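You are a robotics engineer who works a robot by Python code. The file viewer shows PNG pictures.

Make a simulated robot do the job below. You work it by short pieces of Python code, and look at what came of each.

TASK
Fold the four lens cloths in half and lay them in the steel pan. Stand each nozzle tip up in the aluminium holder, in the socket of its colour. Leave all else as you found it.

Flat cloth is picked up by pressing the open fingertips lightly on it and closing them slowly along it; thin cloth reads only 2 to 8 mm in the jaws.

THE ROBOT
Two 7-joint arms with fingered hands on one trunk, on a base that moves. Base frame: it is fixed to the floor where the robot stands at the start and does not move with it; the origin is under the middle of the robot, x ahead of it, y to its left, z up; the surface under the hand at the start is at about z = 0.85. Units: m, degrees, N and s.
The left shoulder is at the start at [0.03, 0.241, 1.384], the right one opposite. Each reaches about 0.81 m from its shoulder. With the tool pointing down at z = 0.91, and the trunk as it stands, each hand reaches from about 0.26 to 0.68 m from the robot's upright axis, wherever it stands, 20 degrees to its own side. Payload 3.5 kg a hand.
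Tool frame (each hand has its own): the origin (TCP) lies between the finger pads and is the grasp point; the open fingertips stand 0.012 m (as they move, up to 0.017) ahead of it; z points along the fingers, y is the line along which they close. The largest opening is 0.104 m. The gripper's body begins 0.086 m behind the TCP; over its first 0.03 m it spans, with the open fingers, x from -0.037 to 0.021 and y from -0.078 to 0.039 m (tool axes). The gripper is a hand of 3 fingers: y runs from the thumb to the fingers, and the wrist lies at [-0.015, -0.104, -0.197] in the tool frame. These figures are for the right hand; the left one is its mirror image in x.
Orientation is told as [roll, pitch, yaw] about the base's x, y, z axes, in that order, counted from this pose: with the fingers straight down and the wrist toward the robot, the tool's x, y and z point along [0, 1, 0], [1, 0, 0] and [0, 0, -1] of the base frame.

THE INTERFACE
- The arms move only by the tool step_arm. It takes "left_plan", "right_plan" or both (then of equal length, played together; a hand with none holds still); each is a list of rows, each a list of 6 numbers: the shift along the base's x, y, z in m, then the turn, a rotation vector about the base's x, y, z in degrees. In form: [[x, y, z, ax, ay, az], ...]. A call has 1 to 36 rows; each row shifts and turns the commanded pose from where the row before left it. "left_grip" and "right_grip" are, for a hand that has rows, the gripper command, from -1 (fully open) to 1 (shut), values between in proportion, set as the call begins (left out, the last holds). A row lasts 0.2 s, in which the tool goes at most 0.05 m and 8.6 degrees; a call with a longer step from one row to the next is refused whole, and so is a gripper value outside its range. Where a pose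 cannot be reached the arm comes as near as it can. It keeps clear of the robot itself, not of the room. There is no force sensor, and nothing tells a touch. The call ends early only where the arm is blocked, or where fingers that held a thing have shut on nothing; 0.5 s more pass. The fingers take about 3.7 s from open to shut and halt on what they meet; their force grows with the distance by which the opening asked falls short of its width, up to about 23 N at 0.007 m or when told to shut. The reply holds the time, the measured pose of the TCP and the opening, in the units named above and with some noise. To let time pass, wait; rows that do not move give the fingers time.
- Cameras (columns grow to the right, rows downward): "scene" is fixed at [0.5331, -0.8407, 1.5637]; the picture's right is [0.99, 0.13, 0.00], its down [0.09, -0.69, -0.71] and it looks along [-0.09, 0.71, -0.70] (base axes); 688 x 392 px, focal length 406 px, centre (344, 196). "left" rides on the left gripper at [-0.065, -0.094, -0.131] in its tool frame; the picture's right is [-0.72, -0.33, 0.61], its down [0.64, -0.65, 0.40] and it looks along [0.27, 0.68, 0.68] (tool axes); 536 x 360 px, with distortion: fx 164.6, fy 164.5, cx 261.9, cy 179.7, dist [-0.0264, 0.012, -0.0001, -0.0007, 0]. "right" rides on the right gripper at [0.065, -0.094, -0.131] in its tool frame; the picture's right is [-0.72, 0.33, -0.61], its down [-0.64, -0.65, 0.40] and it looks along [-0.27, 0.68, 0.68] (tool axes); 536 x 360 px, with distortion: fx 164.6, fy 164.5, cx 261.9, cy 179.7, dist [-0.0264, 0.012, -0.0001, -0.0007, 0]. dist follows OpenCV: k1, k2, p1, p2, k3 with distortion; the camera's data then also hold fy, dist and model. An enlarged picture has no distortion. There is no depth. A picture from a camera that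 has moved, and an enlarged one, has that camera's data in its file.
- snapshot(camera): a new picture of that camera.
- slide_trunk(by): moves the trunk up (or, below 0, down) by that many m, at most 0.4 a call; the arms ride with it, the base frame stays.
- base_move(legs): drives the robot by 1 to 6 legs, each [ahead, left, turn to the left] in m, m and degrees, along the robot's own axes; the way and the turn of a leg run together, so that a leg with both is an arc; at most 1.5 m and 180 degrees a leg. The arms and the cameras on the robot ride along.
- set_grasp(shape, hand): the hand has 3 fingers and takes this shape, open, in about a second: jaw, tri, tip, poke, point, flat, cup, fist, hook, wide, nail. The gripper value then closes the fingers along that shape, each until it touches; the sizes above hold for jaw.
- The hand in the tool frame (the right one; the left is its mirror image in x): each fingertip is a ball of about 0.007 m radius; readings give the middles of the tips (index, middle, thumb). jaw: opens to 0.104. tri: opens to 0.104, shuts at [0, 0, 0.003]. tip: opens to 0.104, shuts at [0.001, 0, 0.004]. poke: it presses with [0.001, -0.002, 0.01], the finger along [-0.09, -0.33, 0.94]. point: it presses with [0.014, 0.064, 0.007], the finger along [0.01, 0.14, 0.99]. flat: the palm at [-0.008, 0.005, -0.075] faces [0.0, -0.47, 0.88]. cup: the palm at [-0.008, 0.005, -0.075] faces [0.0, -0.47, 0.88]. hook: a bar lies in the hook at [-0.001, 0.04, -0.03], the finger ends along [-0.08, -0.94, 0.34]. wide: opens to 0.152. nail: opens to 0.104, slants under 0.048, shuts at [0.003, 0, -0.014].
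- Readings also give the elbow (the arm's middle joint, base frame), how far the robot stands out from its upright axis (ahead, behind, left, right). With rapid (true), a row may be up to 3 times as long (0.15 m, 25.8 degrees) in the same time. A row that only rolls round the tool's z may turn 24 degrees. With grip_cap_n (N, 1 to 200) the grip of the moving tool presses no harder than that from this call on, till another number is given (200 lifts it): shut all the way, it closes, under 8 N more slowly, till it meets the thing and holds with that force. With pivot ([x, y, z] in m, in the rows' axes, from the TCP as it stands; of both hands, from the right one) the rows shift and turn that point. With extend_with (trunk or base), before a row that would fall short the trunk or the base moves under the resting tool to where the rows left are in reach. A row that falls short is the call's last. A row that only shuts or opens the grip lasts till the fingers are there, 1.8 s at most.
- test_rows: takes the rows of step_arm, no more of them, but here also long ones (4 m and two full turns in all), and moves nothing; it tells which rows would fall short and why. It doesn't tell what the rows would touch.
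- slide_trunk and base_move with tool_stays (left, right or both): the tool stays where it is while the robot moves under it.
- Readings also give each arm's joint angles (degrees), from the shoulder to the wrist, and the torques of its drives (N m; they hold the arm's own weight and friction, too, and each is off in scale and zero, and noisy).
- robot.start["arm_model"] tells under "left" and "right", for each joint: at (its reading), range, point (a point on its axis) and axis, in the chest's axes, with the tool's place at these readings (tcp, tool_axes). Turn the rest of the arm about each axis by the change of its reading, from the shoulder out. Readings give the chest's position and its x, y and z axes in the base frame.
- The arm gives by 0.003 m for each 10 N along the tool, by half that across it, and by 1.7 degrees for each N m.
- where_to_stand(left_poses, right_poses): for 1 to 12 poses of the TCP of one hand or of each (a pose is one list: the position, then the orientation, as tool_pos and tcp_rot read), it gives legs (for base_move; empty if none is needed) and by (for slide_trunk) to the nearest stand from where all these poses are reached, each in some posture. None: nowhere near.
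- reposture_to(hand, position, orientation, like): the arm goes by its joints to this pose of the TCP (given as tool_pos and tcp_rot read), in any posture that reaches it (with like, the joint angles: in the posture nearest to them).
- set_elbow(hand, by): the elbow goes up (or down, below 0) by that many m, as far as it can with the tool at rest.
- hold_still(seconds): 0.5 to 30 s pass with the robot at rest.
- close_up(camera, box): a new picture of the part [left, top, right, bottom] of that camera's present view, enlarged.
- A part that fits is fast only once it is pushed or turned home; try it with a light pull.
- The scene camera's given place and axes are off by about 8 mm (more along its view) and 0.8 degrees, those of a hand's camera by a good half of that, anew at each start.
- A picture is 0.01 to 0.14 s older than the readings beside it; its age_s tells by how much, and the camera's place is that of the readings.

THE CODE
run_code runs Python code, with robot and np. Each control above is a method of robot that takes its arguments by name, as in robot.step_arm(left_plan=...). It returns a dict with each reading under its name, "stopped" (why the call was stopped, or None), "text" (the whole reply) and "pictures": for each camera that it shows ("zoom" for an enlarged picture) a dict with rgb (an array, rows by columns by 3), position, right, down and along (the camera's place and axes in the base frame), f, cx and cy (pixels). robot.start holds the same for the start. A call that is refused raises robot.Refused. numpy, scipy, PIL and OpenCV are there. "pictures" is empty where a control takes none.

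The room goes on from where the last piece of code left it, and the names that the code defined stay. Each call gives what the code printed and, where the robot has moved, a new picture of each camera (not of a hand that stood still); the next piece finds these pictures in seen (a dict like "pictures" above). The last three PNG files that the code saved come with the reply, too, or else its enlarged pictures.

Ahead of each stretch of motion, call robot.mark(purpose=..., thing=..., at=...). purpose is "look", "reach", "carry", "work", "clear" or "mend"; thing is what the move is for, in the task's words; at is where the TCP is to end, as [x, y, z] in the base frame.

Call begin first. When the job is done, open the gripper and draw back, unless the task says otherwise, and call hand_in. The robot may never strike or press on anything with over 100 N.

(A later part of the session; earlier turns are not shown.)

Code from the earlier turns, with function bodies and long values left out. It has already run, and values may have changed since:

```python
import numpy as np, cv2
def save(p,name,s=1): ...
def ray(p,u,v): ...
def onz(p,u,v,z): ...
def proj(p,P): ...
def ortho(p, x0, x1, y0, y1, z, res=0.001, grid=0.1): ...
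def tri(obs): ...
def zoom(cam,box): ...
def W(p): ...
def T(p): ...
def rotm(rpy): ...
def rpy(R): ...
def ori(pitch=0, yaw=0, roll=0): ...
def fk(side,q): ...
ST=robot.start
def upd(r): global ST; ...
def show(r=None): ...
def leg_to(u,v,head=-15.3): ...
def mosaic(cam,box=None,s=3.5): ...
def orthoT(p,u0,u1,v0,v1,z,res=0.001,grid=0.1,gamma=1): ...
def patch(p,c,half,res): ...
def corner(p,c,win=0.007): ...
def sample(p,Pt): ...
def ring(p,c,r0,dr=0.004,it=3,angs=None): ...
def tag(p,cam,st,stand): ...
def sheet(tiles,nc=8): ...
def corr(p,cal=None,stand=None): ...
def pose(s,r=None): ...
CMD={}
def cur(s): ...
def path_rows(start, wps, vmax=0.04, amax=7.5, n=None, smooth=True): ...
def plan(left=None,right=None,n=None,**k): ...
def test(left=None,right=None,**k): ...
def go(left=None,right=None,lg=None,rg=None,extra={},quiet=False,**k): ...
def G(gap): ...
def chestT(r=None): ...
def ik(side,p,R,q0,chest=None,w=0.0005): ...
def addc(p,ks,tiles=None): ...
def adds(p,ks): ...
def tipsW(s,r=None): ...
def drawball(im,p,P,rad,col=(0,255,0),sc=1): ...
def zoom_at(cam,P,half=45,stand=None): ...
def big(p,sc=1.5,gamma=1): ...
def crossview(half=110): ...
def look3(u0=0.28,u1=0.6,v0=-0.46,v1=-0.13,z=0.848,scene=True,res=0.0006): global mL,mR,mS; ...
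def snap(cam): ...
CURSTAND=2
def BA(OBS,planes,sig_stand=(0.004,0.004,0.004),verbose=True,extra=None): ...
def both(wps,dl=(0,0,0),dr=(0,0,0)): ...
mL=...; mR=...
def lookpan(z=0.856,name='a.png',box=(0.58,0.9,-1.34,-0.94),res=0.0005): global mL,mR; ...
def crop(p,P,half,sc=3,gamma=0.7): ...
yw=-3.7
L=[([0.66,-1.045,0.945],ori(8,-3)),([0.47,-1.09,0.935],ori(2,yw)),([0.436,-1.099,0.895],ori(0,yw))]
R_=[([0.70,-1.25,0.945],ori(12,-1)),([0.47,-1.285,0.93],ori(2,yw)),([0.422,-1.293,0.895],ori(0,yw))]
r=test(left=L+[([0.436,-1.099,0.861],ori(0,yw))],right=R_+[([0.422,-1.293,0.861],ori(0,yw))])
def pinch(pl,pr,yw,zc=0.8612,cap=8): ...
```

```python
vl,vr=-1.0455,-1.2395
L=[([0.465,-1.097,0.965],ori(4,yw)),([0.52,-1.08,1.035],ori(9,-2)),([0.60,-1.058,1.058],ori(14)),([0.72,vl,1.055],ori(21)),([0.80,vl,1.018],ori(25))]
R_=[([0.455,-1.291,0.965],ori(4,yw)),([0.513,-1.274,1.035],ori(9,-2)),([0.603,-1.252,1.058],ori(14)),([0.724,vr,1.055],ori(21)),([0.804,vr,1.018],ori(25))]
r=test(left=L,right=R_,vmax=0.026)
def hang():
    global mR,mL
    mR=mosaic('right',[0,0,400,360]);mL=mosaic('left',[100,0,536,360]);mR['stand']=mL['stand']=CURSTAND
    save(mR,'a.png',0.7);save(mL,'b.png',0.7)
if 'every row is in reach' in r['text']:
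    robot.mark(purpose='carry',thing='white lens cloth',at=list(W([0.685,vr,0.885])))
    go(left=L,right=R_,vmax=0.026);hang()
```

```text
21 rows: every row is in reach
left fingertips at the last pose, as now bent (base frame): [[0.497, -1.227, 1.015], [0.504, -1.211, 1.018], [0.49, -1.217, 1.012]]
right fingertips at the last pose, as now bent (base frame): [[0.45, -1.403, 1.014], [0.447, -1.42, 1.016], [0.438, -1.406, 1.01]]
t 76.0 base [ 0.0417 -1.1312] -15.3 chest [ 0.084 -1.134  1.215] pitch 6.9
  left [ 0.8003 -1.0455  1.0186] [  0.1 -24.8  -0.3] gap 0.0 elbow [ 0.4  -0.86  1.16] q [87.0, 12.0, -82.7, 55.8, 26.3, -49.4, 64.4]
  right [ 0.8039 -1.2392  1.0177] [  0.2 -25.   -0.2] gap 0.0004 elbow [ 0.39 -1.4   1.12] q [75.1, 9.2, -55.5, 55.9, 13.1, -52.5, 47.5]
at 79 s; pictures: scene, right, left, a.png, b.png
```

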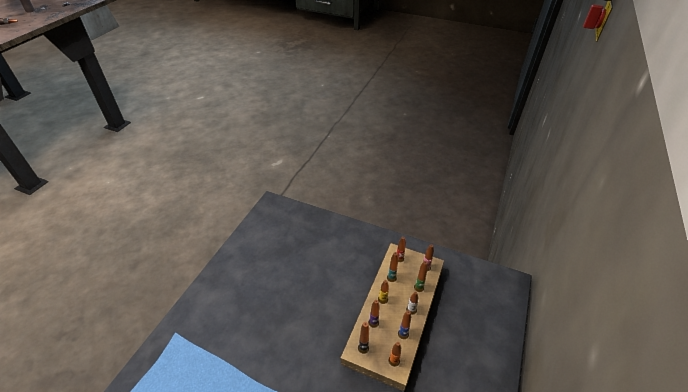

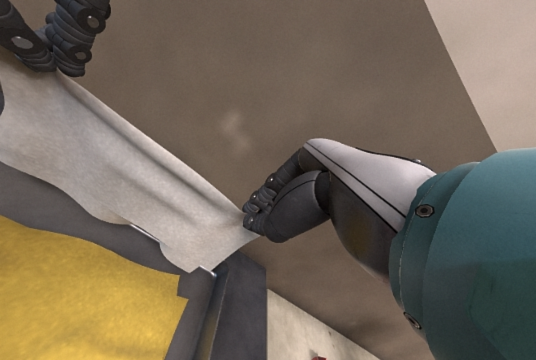

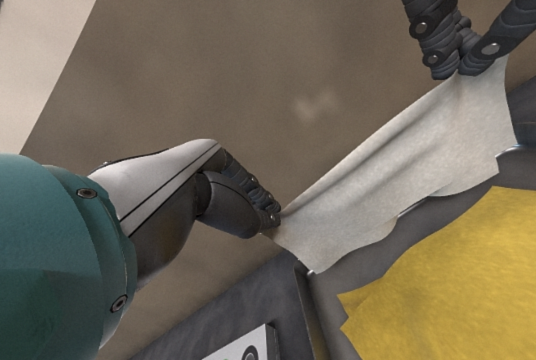

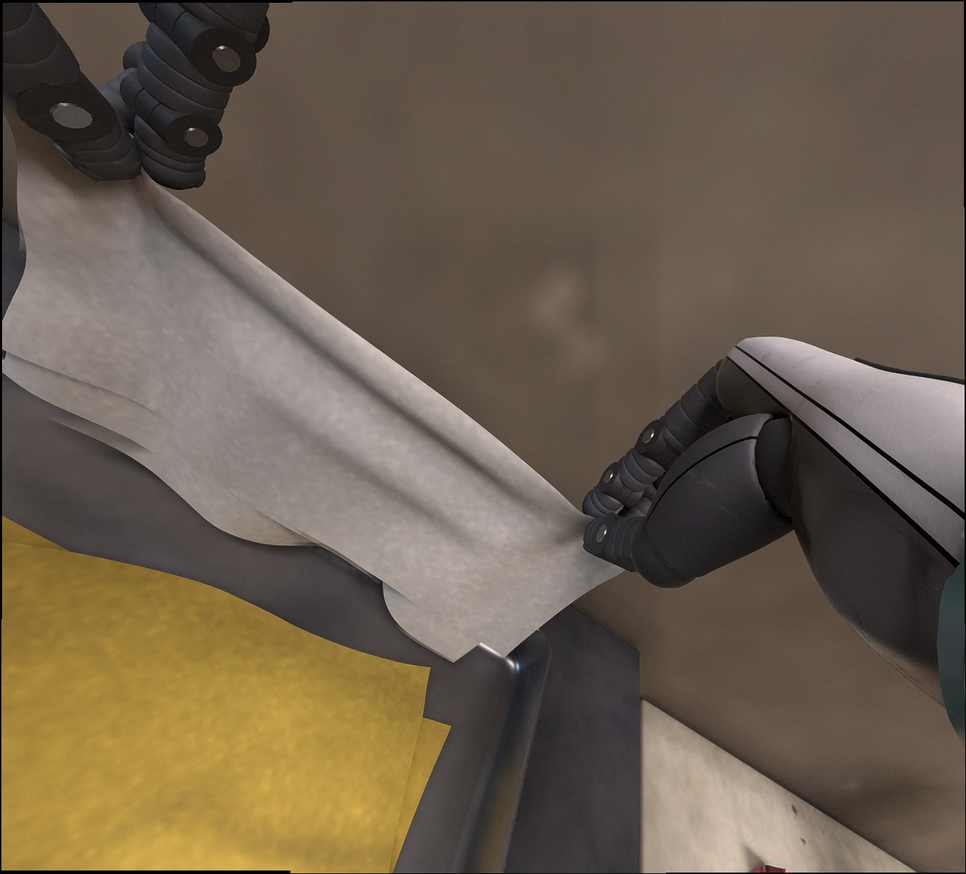

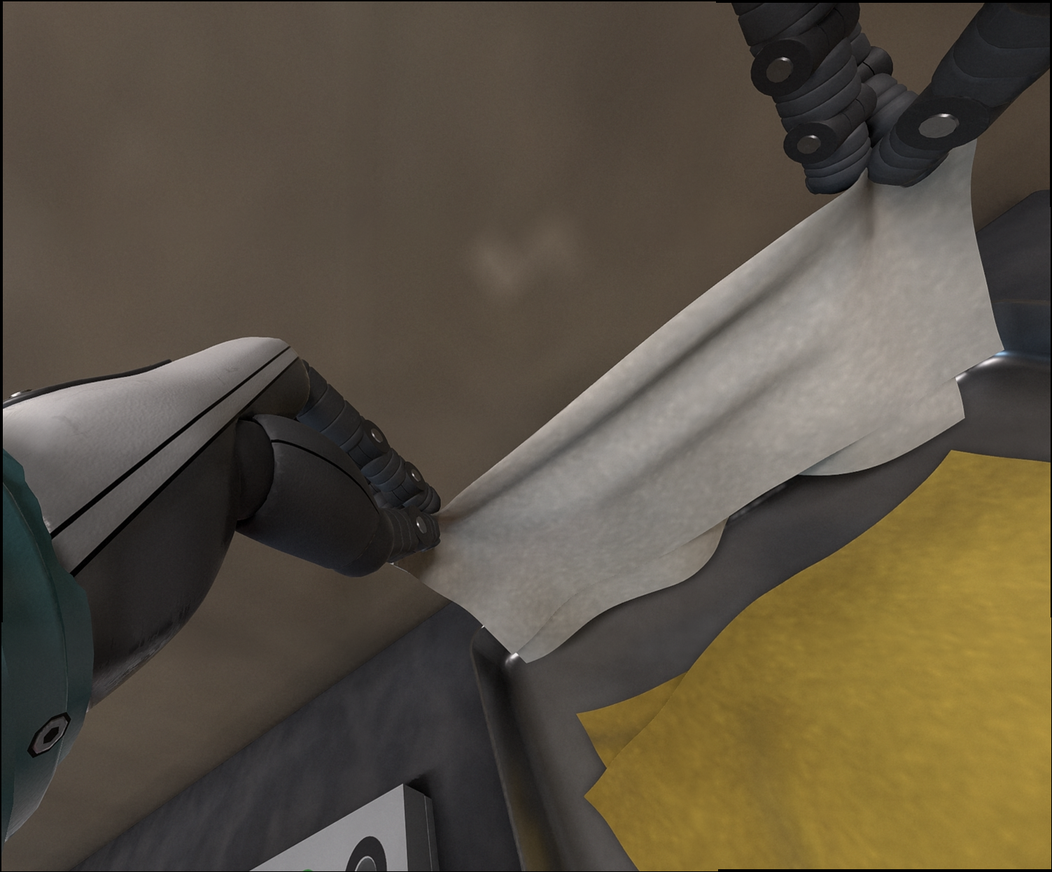

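```python
def tri2(a,b,s=0.7):
    P,e=tri([(corr(mR),a[0]/s,a[1]/s),(corr(mL),b[0]/s,b[1]/s)]);return T(P).round(4),round(e[0],4)
print('NR',tri2((503,657),(1004,350)));print('FR',tri2((453,662),(964,418)));print('FL',tri2((3,372),(527,662)));print('NL',tri2((-3,345),(515,655)))
print('yel top R',tri2((430,667),(951,450)))
```

```text
NR (array([ 0.8039, -1.2634,  0.9043]), 0.0002)
FR (array([ 0.8065, -1.2473,  0.8772]), 0.0005)
FL (array([ 0.813 , -1.0156,  0.8829]), 0.0011)
NL (array([ 0.8063, -1.0186,  0.9032]), 0.0015)
yel top R (array([ 0.8095, -1.2417,  0.8585]), 0.0004)
at 79 s; pictures: none, as the robot has not moved
```

```python
w2=[(0.795,0.998,25),(0.776,0.977,25),(0.743,0.955,23),(0.711,0.922,16),(0.686,0.884,8)]
go(**both(w2,dr=(0.003,0,0)),vmax=0.018)
lookpan(0.861);save(mR,'b.png',0.6);save(mL,'c.png',0.6)
```

```text
t 81.9 base [ 0.0417 -1.1312] -15.3 chest [ 0.084 -1.134  1.214] pitch 6.9
  left [ 0.6859 -1.0456  0.8842] [ 0.2 -7.8 -0.3] gap 0.0 elbow [ 0.38 -0.82  1.11] q [76.7, 20.0, -86.4, 75.5, 30.3, -60.9, 70.1]
  right [ 0.6893 -1.2396  0.8836] [ 0.  -8.1 -0.1] gap 0.0 elbow [ 0.35 -1.44  1.05] q [60.6, 17.4, -59.1, 75.9, 17.9, -66.4, 51.9]
at 82 s; pictures: scene, right, left, a.png, b.png, c.png
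```

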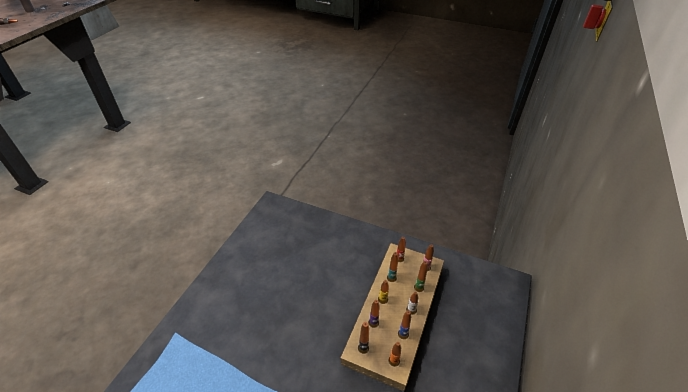

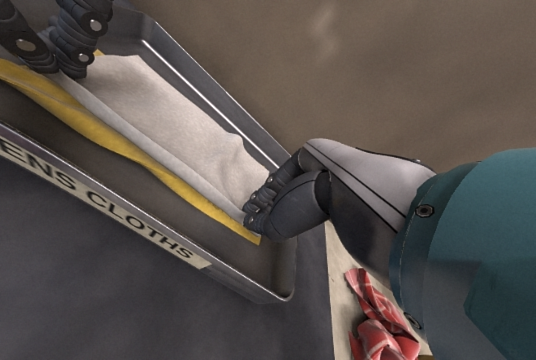

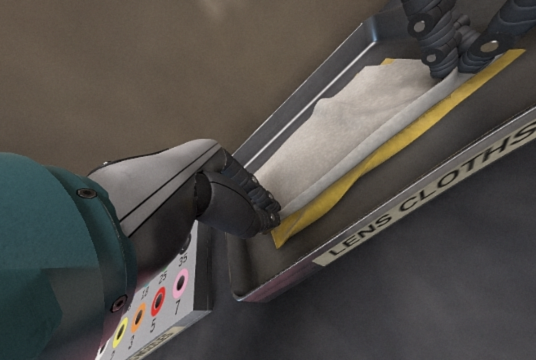

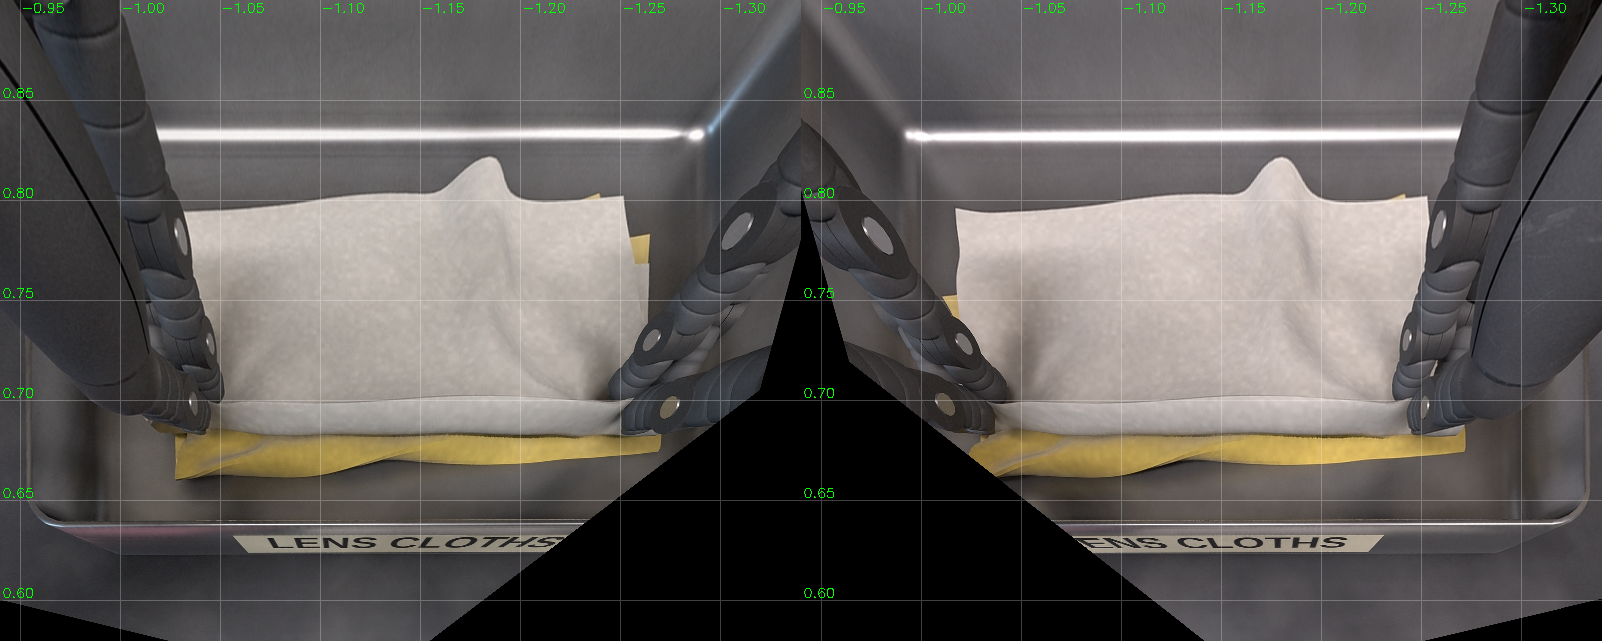

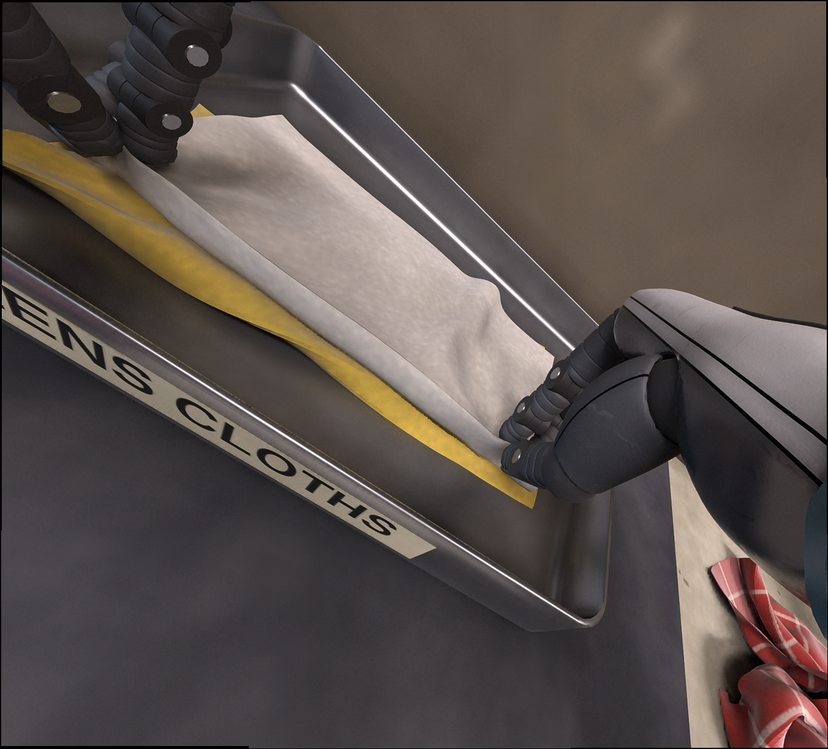

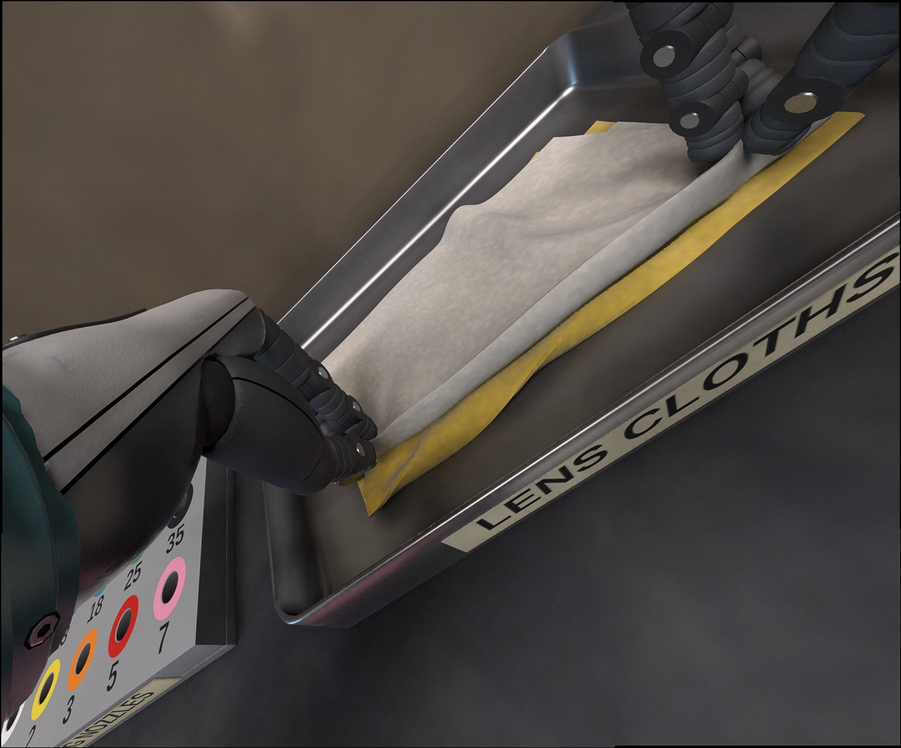

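```python
go(**both([(0.677,0.882,4)],dr=(0.002,0,0)),n=2,quiet=True)
robot.mark(purpose='clear',thing='white lens cloth',at=list(W([0.65,vr,0.95])))
go(**both([(0.677,0.883,4)],dr=(0.002,0,0)),n=2,lg=G(0.016),rg=G(0.016),extra=dict(grip_cap_n=200),quiet=True)
go(**both([(0.675,0.90,4),(0.665,0.925,4),(0.645,0.955,4)]),vmax=0.02)
lookpan(0.861);save(mR,'b.png',0.6);save(mL,'c.png',0.6)
```

```text
t 85.7 base [ 0.0416 -1.1312] -15.3 chest [ 0.084 -1.134  1.214] pitch 7.0
  left [ 0.646  -1.0455  0.9553] [-0.1 -4.  -0.2] gap 0.0175 elbow [ 0.38 -0.79  1.15] q [83.1, 25.3, -83.1, 90.4, 39.6, -74.1, 69.4]
  right [ 0.6452 -1.2399  0.9544] [ 0.3 -4.  -0.1] gap 0.0146 elbow [ 0.35 -1.46  1.07] q [63.6, 21.2, -55.0, 91.9, 25.2, -84.0, 51.4]
at 86 s; pictures: scene, right, left, a.png, b.png, c.png
```

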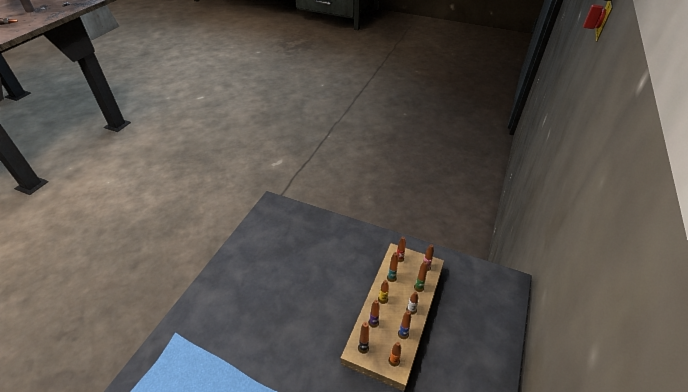

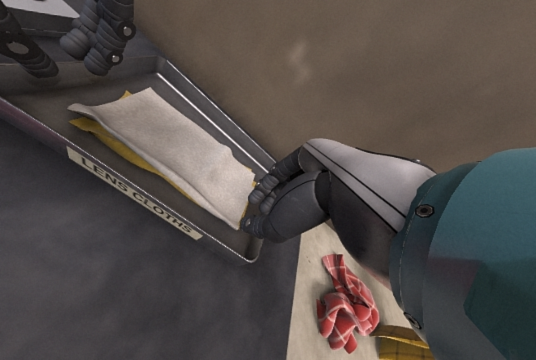

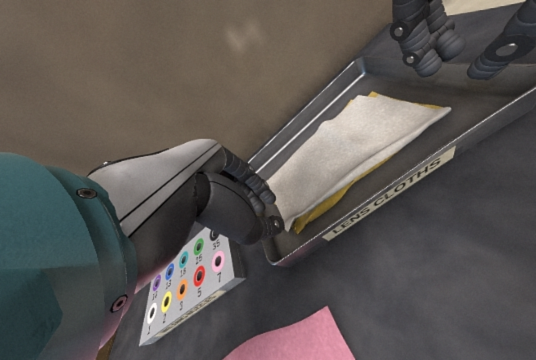

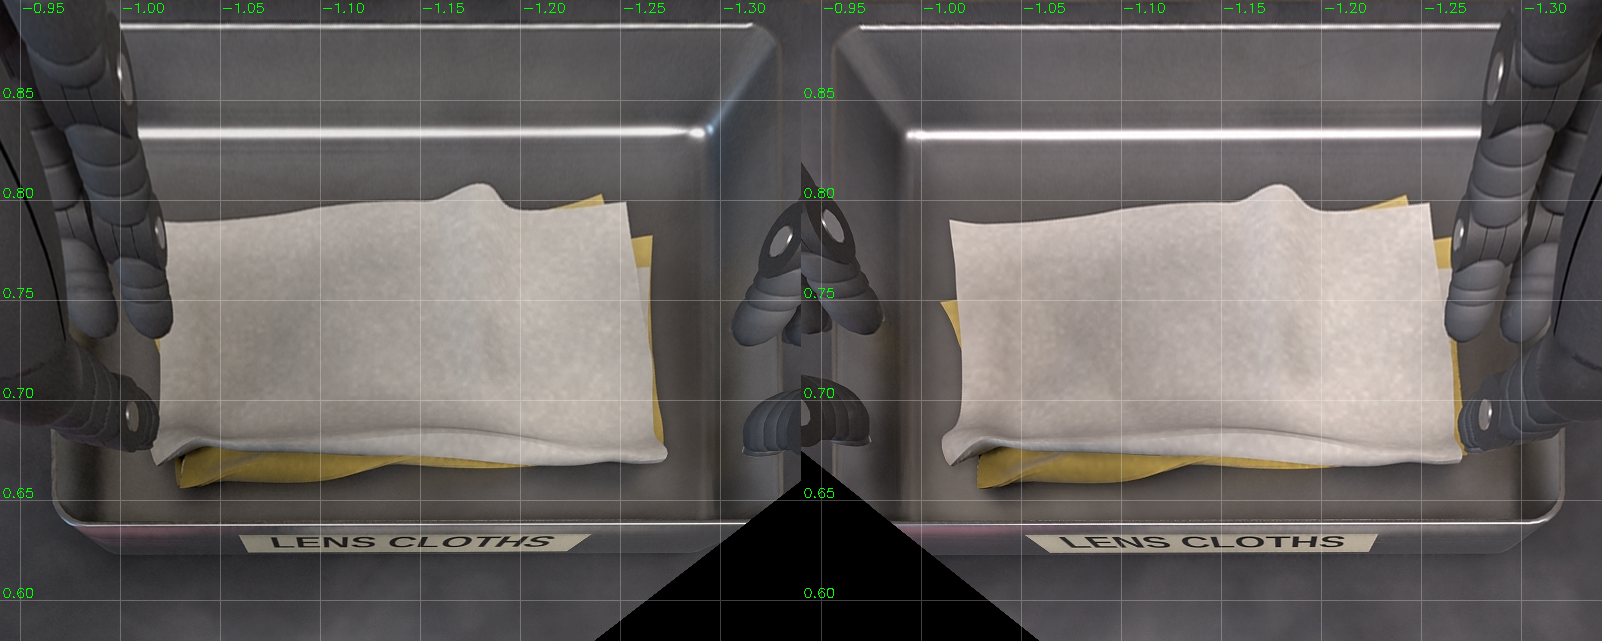

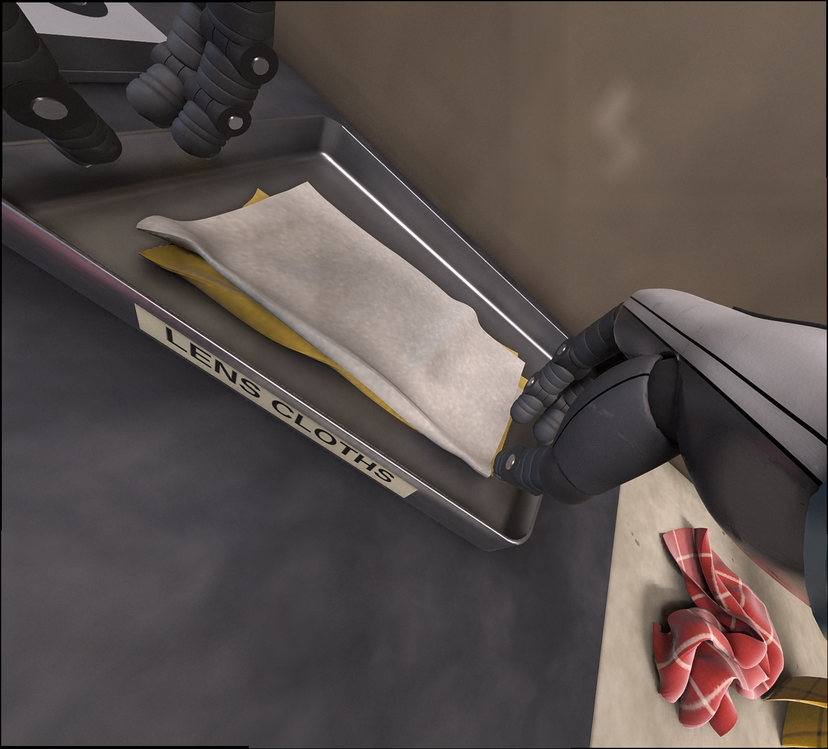

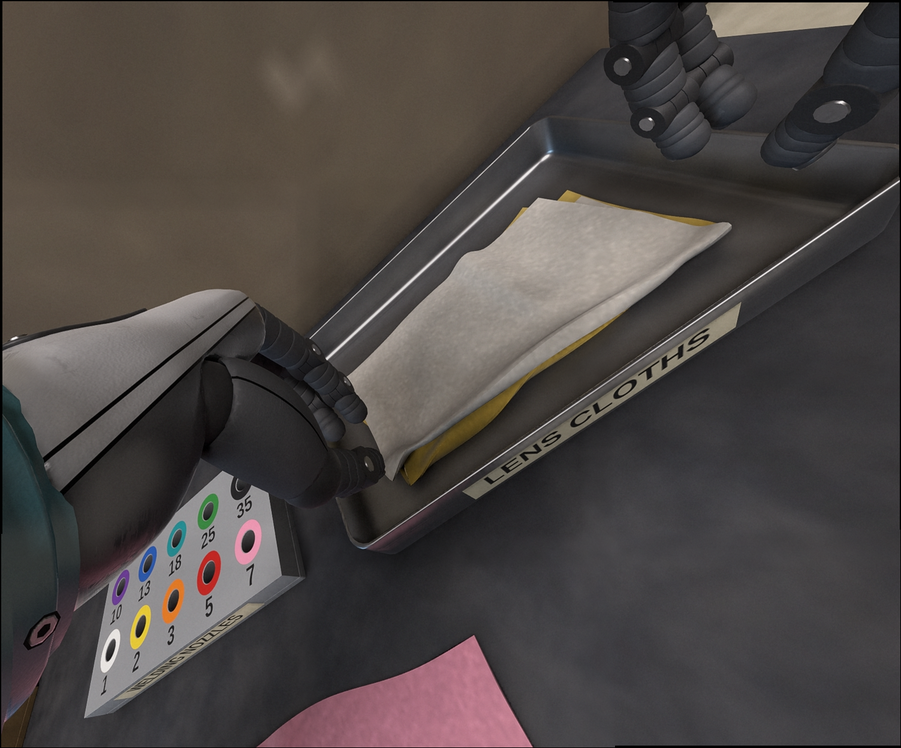

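```python
CMD.clear()
pl,pr=(0.430,-0.798),(0.431,-0.993)
L=[([0.55,-0.97,0.955],ori(3)),([0.46,-0.84,0.925],ori(1)),([*pl,0.895],ori())]
R_=[([0.55,-1.165,0.955],ori(3)),([0.46,-1.035,0.925],ori(1)),([*pr,0.895],ori())]
L2=[([*pl,0.861],ori()),([pl[0],pl[1],0.905],ori(1)),([0.46,-0.805,0.965],ori(4)),([0.52,-0.86,1.04],ori(9)),([0.60,-0.98,1.06],ori(14)),([0.72,vl,1.06],ori(21))]
R2=[([*pr,0.861],ori()),([pr[0],pr[1],0.905],ori(1)),([0.46,-1.0,0.965],ori(4)),([0.52,-1.055,1.04],ori(9)),([0.60,-1.175,1.06],ori(14)),([0.72,vr,1.06],ori(21))]
r=test(left=L+L2,right=R_+R2)
for s,ws in(('left',L+L2),('right',R_+R2)):
    q=np.array(ST[s+'_joint angles'])
    for p,R in ws:
        q,e,ea,pts=ik(s,W(p),R,q);print(s,np.round(p,3),q.round(0),round(e,4),round(ea,1),T(pts[3]).round(2))
```

```text
26 rows: every row is in reach
left fingertips at the last pose, as now bent (base frame): [[0.432, -1.208, 1.062], [0.436, -1.192, 1.062], [0.405, -1.195, 1.052]]
right fingertips at the last pose, as now bent (base frame): [[0.384, -1.384, 1.062], [0.38, -1.4, 1.062], [0.354, -1.382, 1.052]]
left [ 0.55  -0.97   0.955] [ 80.  46. -83. 119.  39. -80.  76.] 0.0 0.0 [ 0.33 -0.7   1.15]
left [ 0.46  -0.84   0.925] [ 74.  78. -87. 136.  36. -63.  71.] 0.0 0.0 [ 0.19 -0.6   1.18]
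left [ 0.43  -0.798  0.895] [ 70.  87. -91. 135.  31. -53.  70.] 0.0 0.0 [ 0.14 -0.59  1.19]
left [ 0.43  -0.798  0.861] [ 66.  84. -94. 132.  24. -50.  75.] 0.0 0.0 [ 0.16 -0.6   1.18]
left [ 0.43  -0.798  0.905] [ 70.  88. -90. 137.  32. -53.  70.] 0.0 0.0 [ 0.14 -0.59  1.19]
left [ 0.46  -0.805  0.965] [ 77.  87. -84. 137.  43. -59.  64.] 0.0 0.0 [ 0.15 -0.59  1.2 ]
left [ 0.52 -0.86  1.04] [ 88.  72. -78. 133.  49. -73.  66.] 0.0 0.0 [ 0.23 -0.62  1.2 ]
left [ 0.6  -0.98  1.06] [ 91.  43. -80. 117.  40. -82.  74.] 0.0 0.0 [ 0.34 -0.71  1.19]
left [ 0.72  -1.046  1.06 ] [ 92.  23. -83.  85.  32. -68.  70.] 0.0 0.0 [ 0.39 -0.8   1.19]
right [ 0.55  -1.165  0.955] [  60.   14.  -61.  108.   19. -101.   64.] 0.0 0.0 [ 0.35 -1.43  1.04]
right [ 0.46  -1.035  0.925] [  56.   -7.  -72.  100.    9. -109.   75.] 0.0 0.0 [ 0.33 -1.31  1.02]
right [ 0.431 -0.993  0.895] [  53.  -13.  -77.   92.    6. -107.   79.] 0.0 0.0 [ 0.31 -1.28  1.02]
right [ 0.431 -0.993  0.861] [  51.  -12.  -80.   89.    4. -102.   81.] 0.0 0.0 [ 0.31 -1.28  1.01]
right [ 0.431 -0.993  0.905] [  54.  -14.  -77.   93.    6. -108.   79.] 0.0 0.0 [ 0.32 -1.28  1.02]
right [ 0.46  -1.     0.965] [  60.  -14.  -72.   95.    8. -112.   75.] 0.0 0.0 [ 0.34 -1.27  1.05]
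right [ 0.52  -1.055  1.04 ] [  69.   -7.  -63.  101.   12. -113.   67.] 0.0 0.0 [ 0.37 -1.31  1.08]
right [ 0.6   -1.175  1.06 ] [  69.   13.  -54.  107.   17. -102.   57.] 0.0 0.0 [ 0.38 -1.42  1.08]
right [ 0.72 -1.24  1.06] [ 72.  18. -52.  86.  17. -76.  48.] 0.0 0.0 [ 0.38 -1.45  1.1 ]
at 86 s; pictures: scene
```

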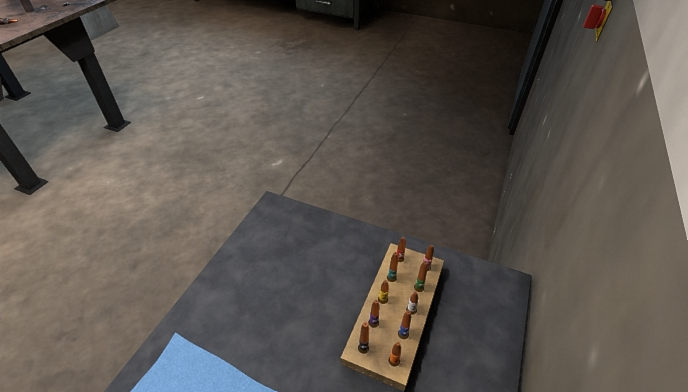

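```python
robot.mark(purpose='reach',thing='pink lens cloth',at=list(W([*pr,0.861])))
go(left=L,right=R_,lg=G(0.048),rg=G(0.048),vmax=0.04)
look3(0.28,0.6,-1.06,-0.73,0.8515,scene=False,res=0.0005)
```

```text
t 88.1 base [ 0.0417 -1.1312] -15.3 chest [ 0.084 -1.134  1.215] pitch 6.9
  left [ 0.4292 -0.7981  0.8947] [0.2 0.1 0.1] gap 0.0475 elbow [ 0.14 -0.59  1.19] q [66.8, 86.8, -88.4, 135.4, 31.3, -53.4, 69.9]
  right [ 0.4311 -0.9925  0.8954] [-0.4 -0.3 -0. ] gap 0.0463 elbow [ 0.35 -1.28  1.06] q [65.7, -12.1, -87.7, 91.4, 21.6, -103.7, 92.5]
at 88 s; pictures: scene, right, left, b.png
```

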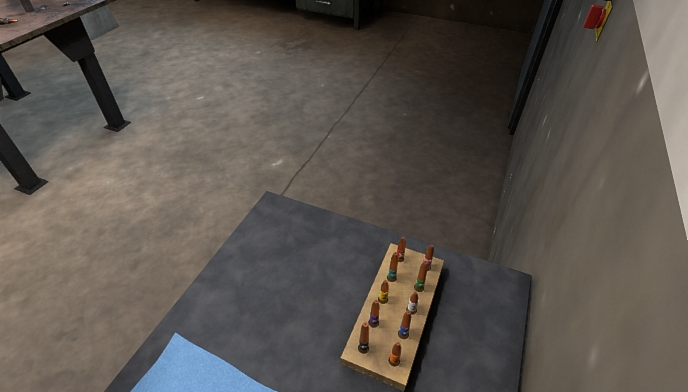

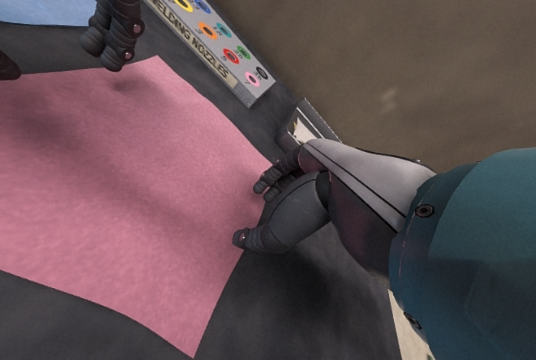

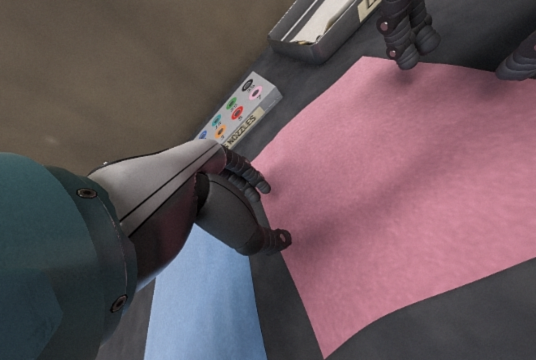

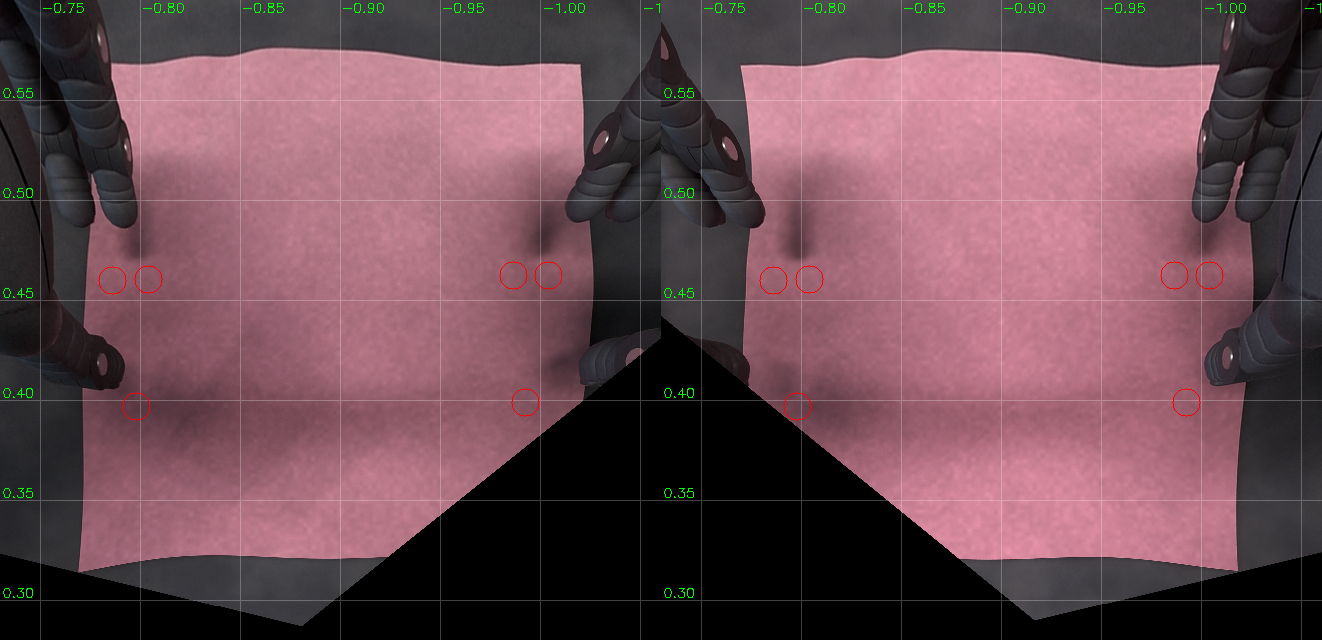

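```python
pl,pr=(0.428,-0.7995),(0.4285,-0.9935)
robot.mark(purpose='work',thing='pink lens cloth',at=list(W([*pr,0.861])))
pinch(pl,pr,0)
look3(0.28,0.6,-1.06,-0.73,0.8515,scene=False,res=0.0005)
```

```text
t 89.4 base [ 0.0416 -1.1312] -15.3 chest [ 0.084 -1.134  1.215] pitch 6.9
  left [ 0.429  -0.7994  0.8628] [-0.2 -0.2 -0.3] gap 0.0473 elbow [ 0.15 -0.6   1.18] q [62.6, 84.2, -90.5, 131.9, 23.7, -49.9, 74.3]
  right [ 0.4285 -0.9937  0.8627] [ 0.2 -0.2  0. ] gap 0.0468 elbow [ 0.34 -1.29  1.05] q [62.5, -11.2, -90.4, 89.4, 18.8, -99.8, 93.7]
t 94.3 base [ 0.0417 -1.1312] -15.3 chest [ 0.084 -1.134  1.214] pitch 6.9
  left [ 0.4281 -0.7999  0.8624] [-0.2 -0.1 -0.4] gap 0.0097 elbow [ 0.15 -0.6   1.18] q [62.6, 84.2, -90.6, 132.0, 23.9, -49.9, 74.2]
  right [ 0.428  -0.9937  0.8619] [0.3 0.1 0.1] gap 0.0142 elbow [ 0.34 -1.29  1.05] q [62.4, -11.0, -90.3, 89.5, 18.9, -99.6, 93.7]
[[-0.0054, 0.0213, 0.003], [0.0115, 0.0151, 0.0033], [-0.0014, 0.0028, 0.0014]] [[0.0051, 0.0094, 0.003], [-0.0099, 0.0187, 0.0028], [0.0006, -0.004, 0.0005]]
at 94 s; pictures: scene, right, left, a.png, b.png
```

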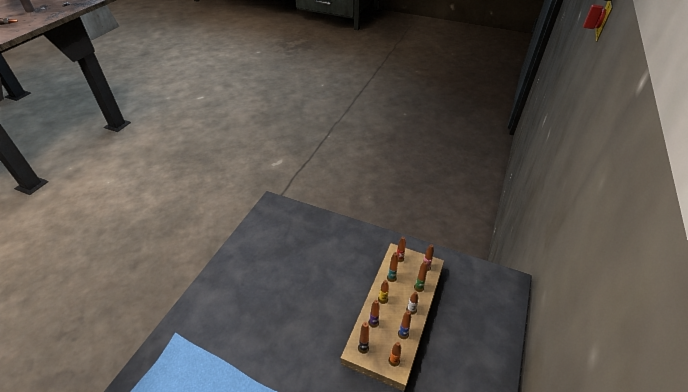

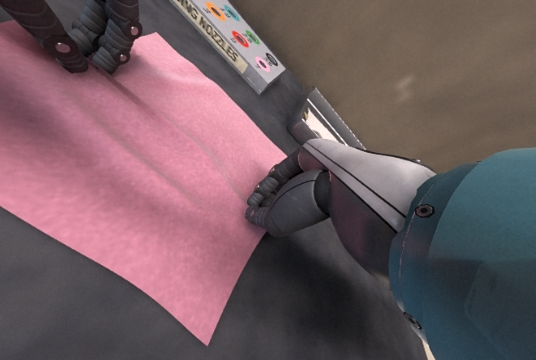

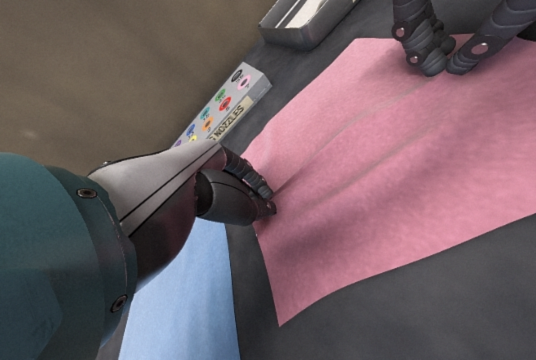

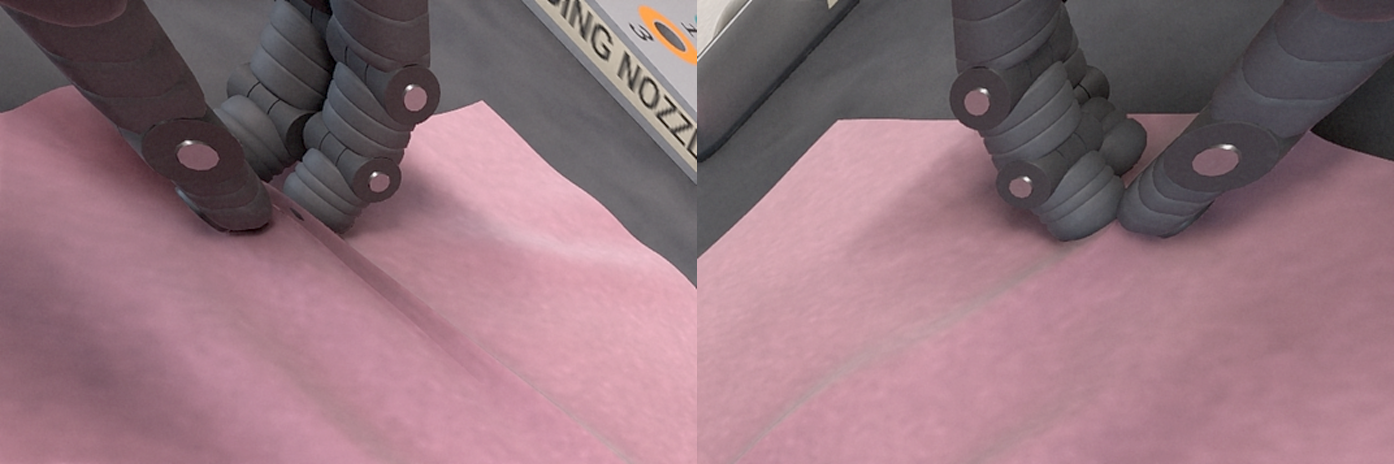

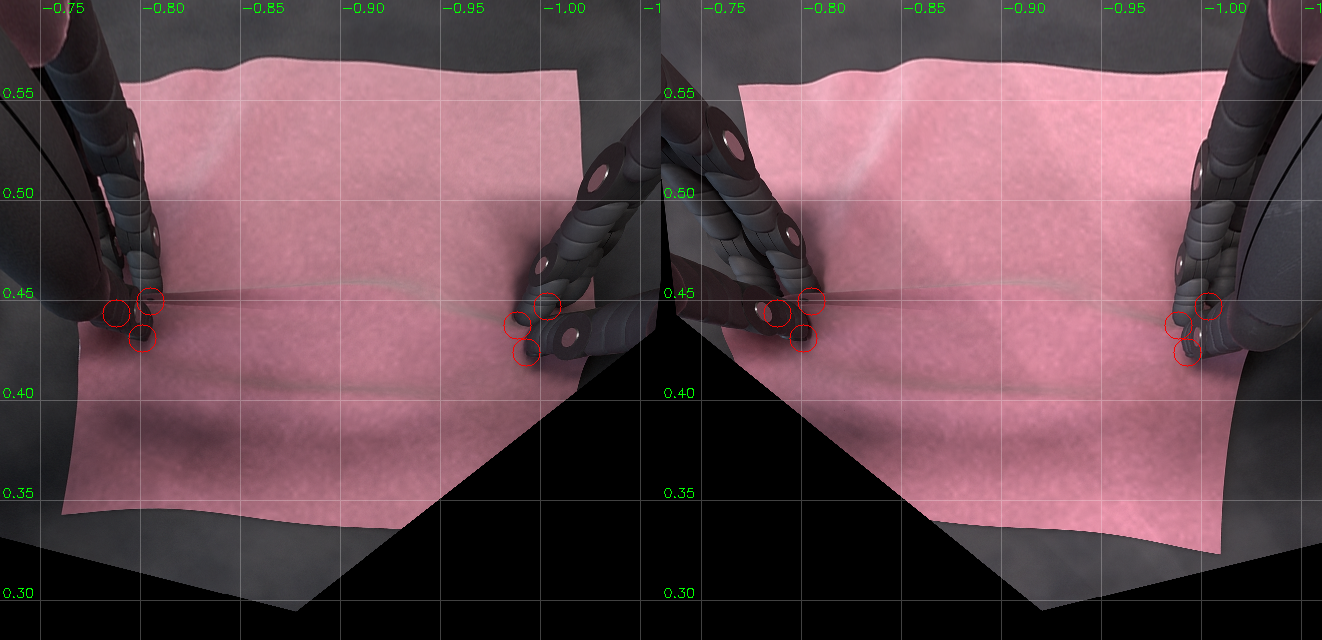

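```python
go(left=[([*pl,0.866],ori()),([*pl,0.888],ori())],right=[([*pr,0.866],ori()),([*pr,0.888],ori())],n=7)
print(ST['left_fingertips'],ST['right_fingertips'])
crossview(130);look3(0.28,0.6,-1.06,-0.73,0.8515,scene=False,res=0.0005)
```

```text
STOPPED: stopped in row 7 (right hand): the held thing left the tool; the commanded pose is now the measured one
off target left time_s: 96.0
left_tool_pos: [0.2022, -0.8844, 0.8883]
left_tcp_rot: [-0.2, 0.0, -15.6]
left_finger_gap: 0.0092
left_shape: jaw
left_fingertips: [[-0.0054, 0.0213, 0.003], [0.0115, 0.0151, 0.0033], [-0.0015, 0.0057, 0.0007]]
left_joint angles: [65.0, 86.5, -88.0, 134.9, 29.8, -52.2, 70.6]
left_joint torques: [6.25, 4.03, 5.99, 2.64, -0.3, 0.16, -0.14]
left_elbow: [-0.016, -0.611, 1.188]
right_tool_
off target right time_s: 96.0
left_tool_pos: [0.2022, -0.8844, 0.8883]
left_tcp_rot: [-0.2, 0.0, -15.6]
left_finger_gap: 0.0092
left_shape: jaw
left_fingertips: [[-0.0054, 0.0213, 0.003], [0.0115, 0.0151, 0.0033], [-0.0015, 0.0057, 0.0007]]
left_joint angles: [65.0, 86.5, -88.0, 134.9, 29.8, -52.2, 70.6]
left_joint torques: [6.25, 4.03, 5.99, 2.64, -0.3, 0.16, -0.14]
left_elbow: [-0.016, -0.611, 1.188]
right_tool_
t 96.0 base [ 0.0417 -1.1312] -15.3 chest [ 0.084 -1.134  1.214] pitch 6.9
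  left [ 0.4284 -0.7997  0.8883] [-0.2 -0.  -0.3] gap 0.0092 elbow [ 0.15 -0.59  1.19] q [65.0, 86.5, -88.0, 134.9, 29.8, -52.2, 70.6]
  right [ 0.4284 -0.9932  0.888 ] [0.3 0.1 0.1] gap 0.0 elbow [ 0.35 -1.29  1.06] q [64.1, -11.4, -87.6, 91.9, 20.4, -103.0, 92.5]
[[-0.0054, 0.0213, 0.003], [0.0115, 0.0151, 0.0033], [-0.0015, 0.0057, 0.0007]] [[0.0058, 0.0058, 0.0043], [-0.0107, 0.0122, 0.0035], [-0.0004, -0.0051, 0.0026]]
at 96 s; pictures: scene, right, left, a.png, b.png
```

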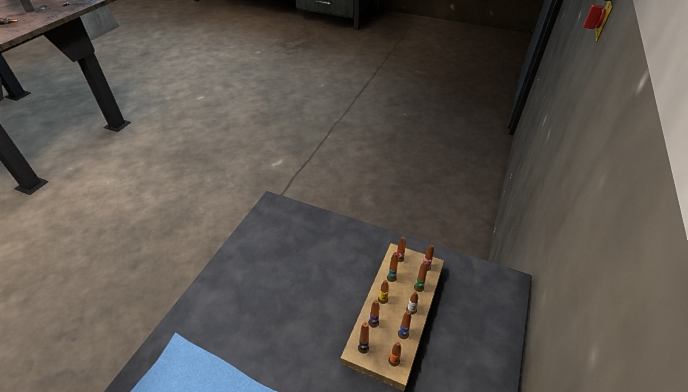

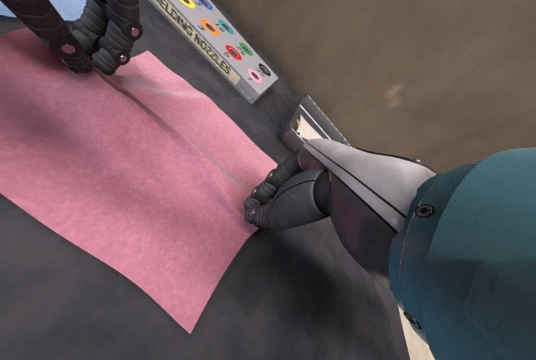

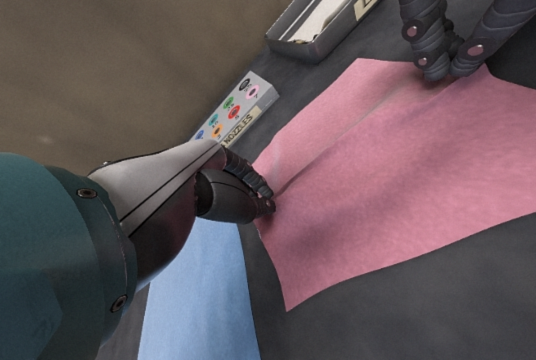

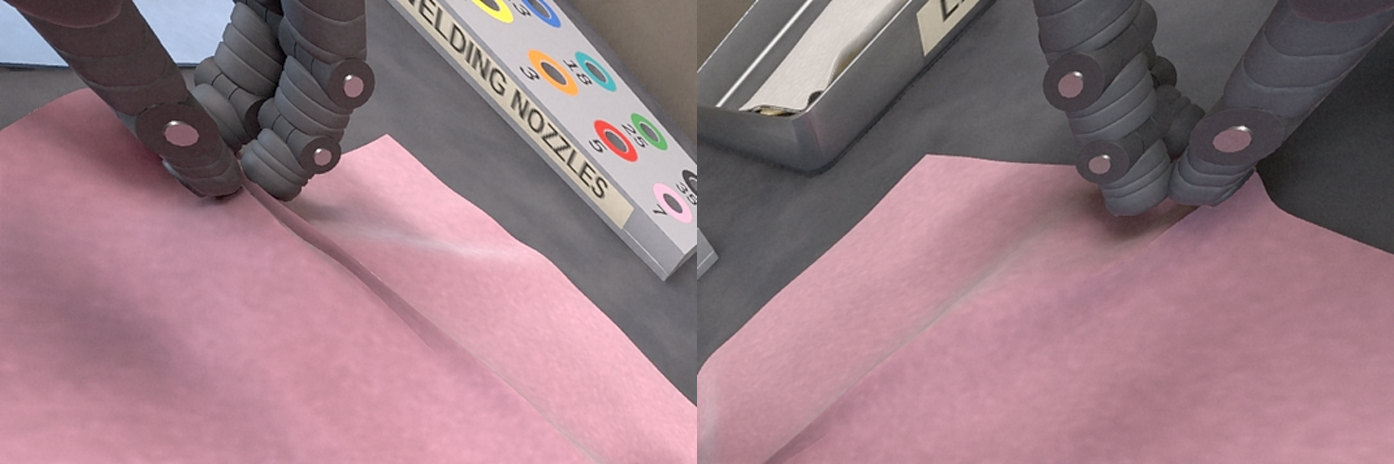

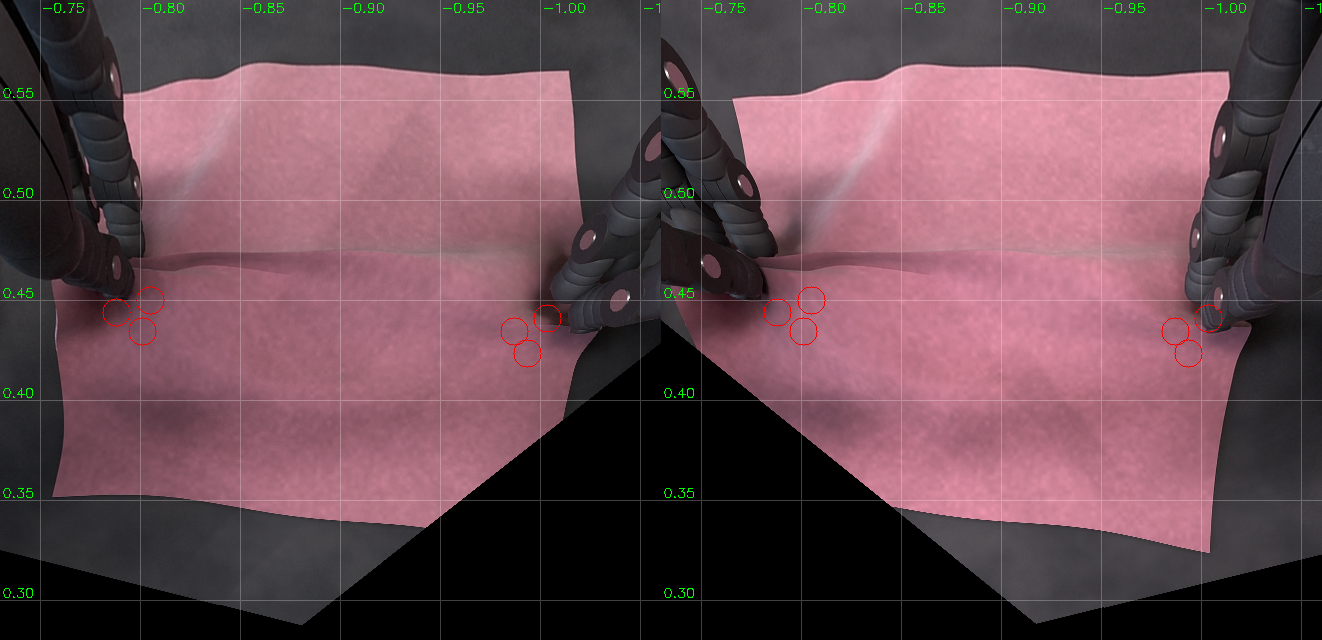

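```python
robot.mark(purpose='mend',thing='pink lens cloth',at=list(W([0.4315,-0.989,0.8617])))
CMD.clear();pr=(0.4315,-0.989)
go(right=[([*pr,0.884],ori())],n=3,rg=G(0.046),extra=dict(grip_cap_n=200),quiet=True)
go(right=[([*pr,0.8617],ori())],n=3)
go(right=[([*pr,0.8617],ori())],n=8,rg=1,extra=dict(grip_cap_n=8))
print(ST['left_fingertips'],ST['right_fingertips'])
crossview(100);look3(0.28,0.6,-1.06,-0.73,0.8515,scene=False,res=0.0005)
```

```text
t 98.1 base [ 0.0417 -1.1312] -15.3 chest [ 0.084 -1.134  1.214] pitch 6.9
  left [ 0.4284 -0.8     0.8884] [-0.2 -0.  -0.3] gap 0.0092 elbow [ 0.15 -0.59  1.19] q [65.0, 86.5, -88.0, 134.9, 29.8, -52.2, 70.5]
  right [ 0.4316 -0.989   0.8629] [-0.2 -0.2 -0. ] gap 0.0418 elbow [ 0.34 -1.28  1.05] q [62.1, -12.2, -89.7, 87.6, 18.2, -99.5, 92.5]
t 101.9 base [ 0.0417 -1.1312] -15.3 chest [ 0.084 -1.134  1.214] pitch 6.9
  left [ 0.4285 -0.7999  0.8882] [-0.2 -0.  -0.3] gap 0.0092 elbow [ 0.15 -0.59  1.19] q [65.0, 86.5, -88.0, 134.9, 29.8, -52.2, 70.5]
  right [ 0.4313 -0.9891  0.8625] [-0.2 -0.1  0. ] gap 0.0 elbow [ 0.34 -1.28  1.05] q [62.1, -12.2, -89.6, 87.6, 18.3, -99.5, 92.5]
[[-0.0054, 0.0213, 0.003], [0.0115, 0.0151, 0.0033], [-0.0015, 0.0057, 0.0007]] [[0.0067, 0.0013, 0.0028], [-0.0099, 0.0004, 0.0027], [-0.0004, -0.0129, 0.0026]]
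at 102 s; pictures: scene, right, a.png, b.png
```

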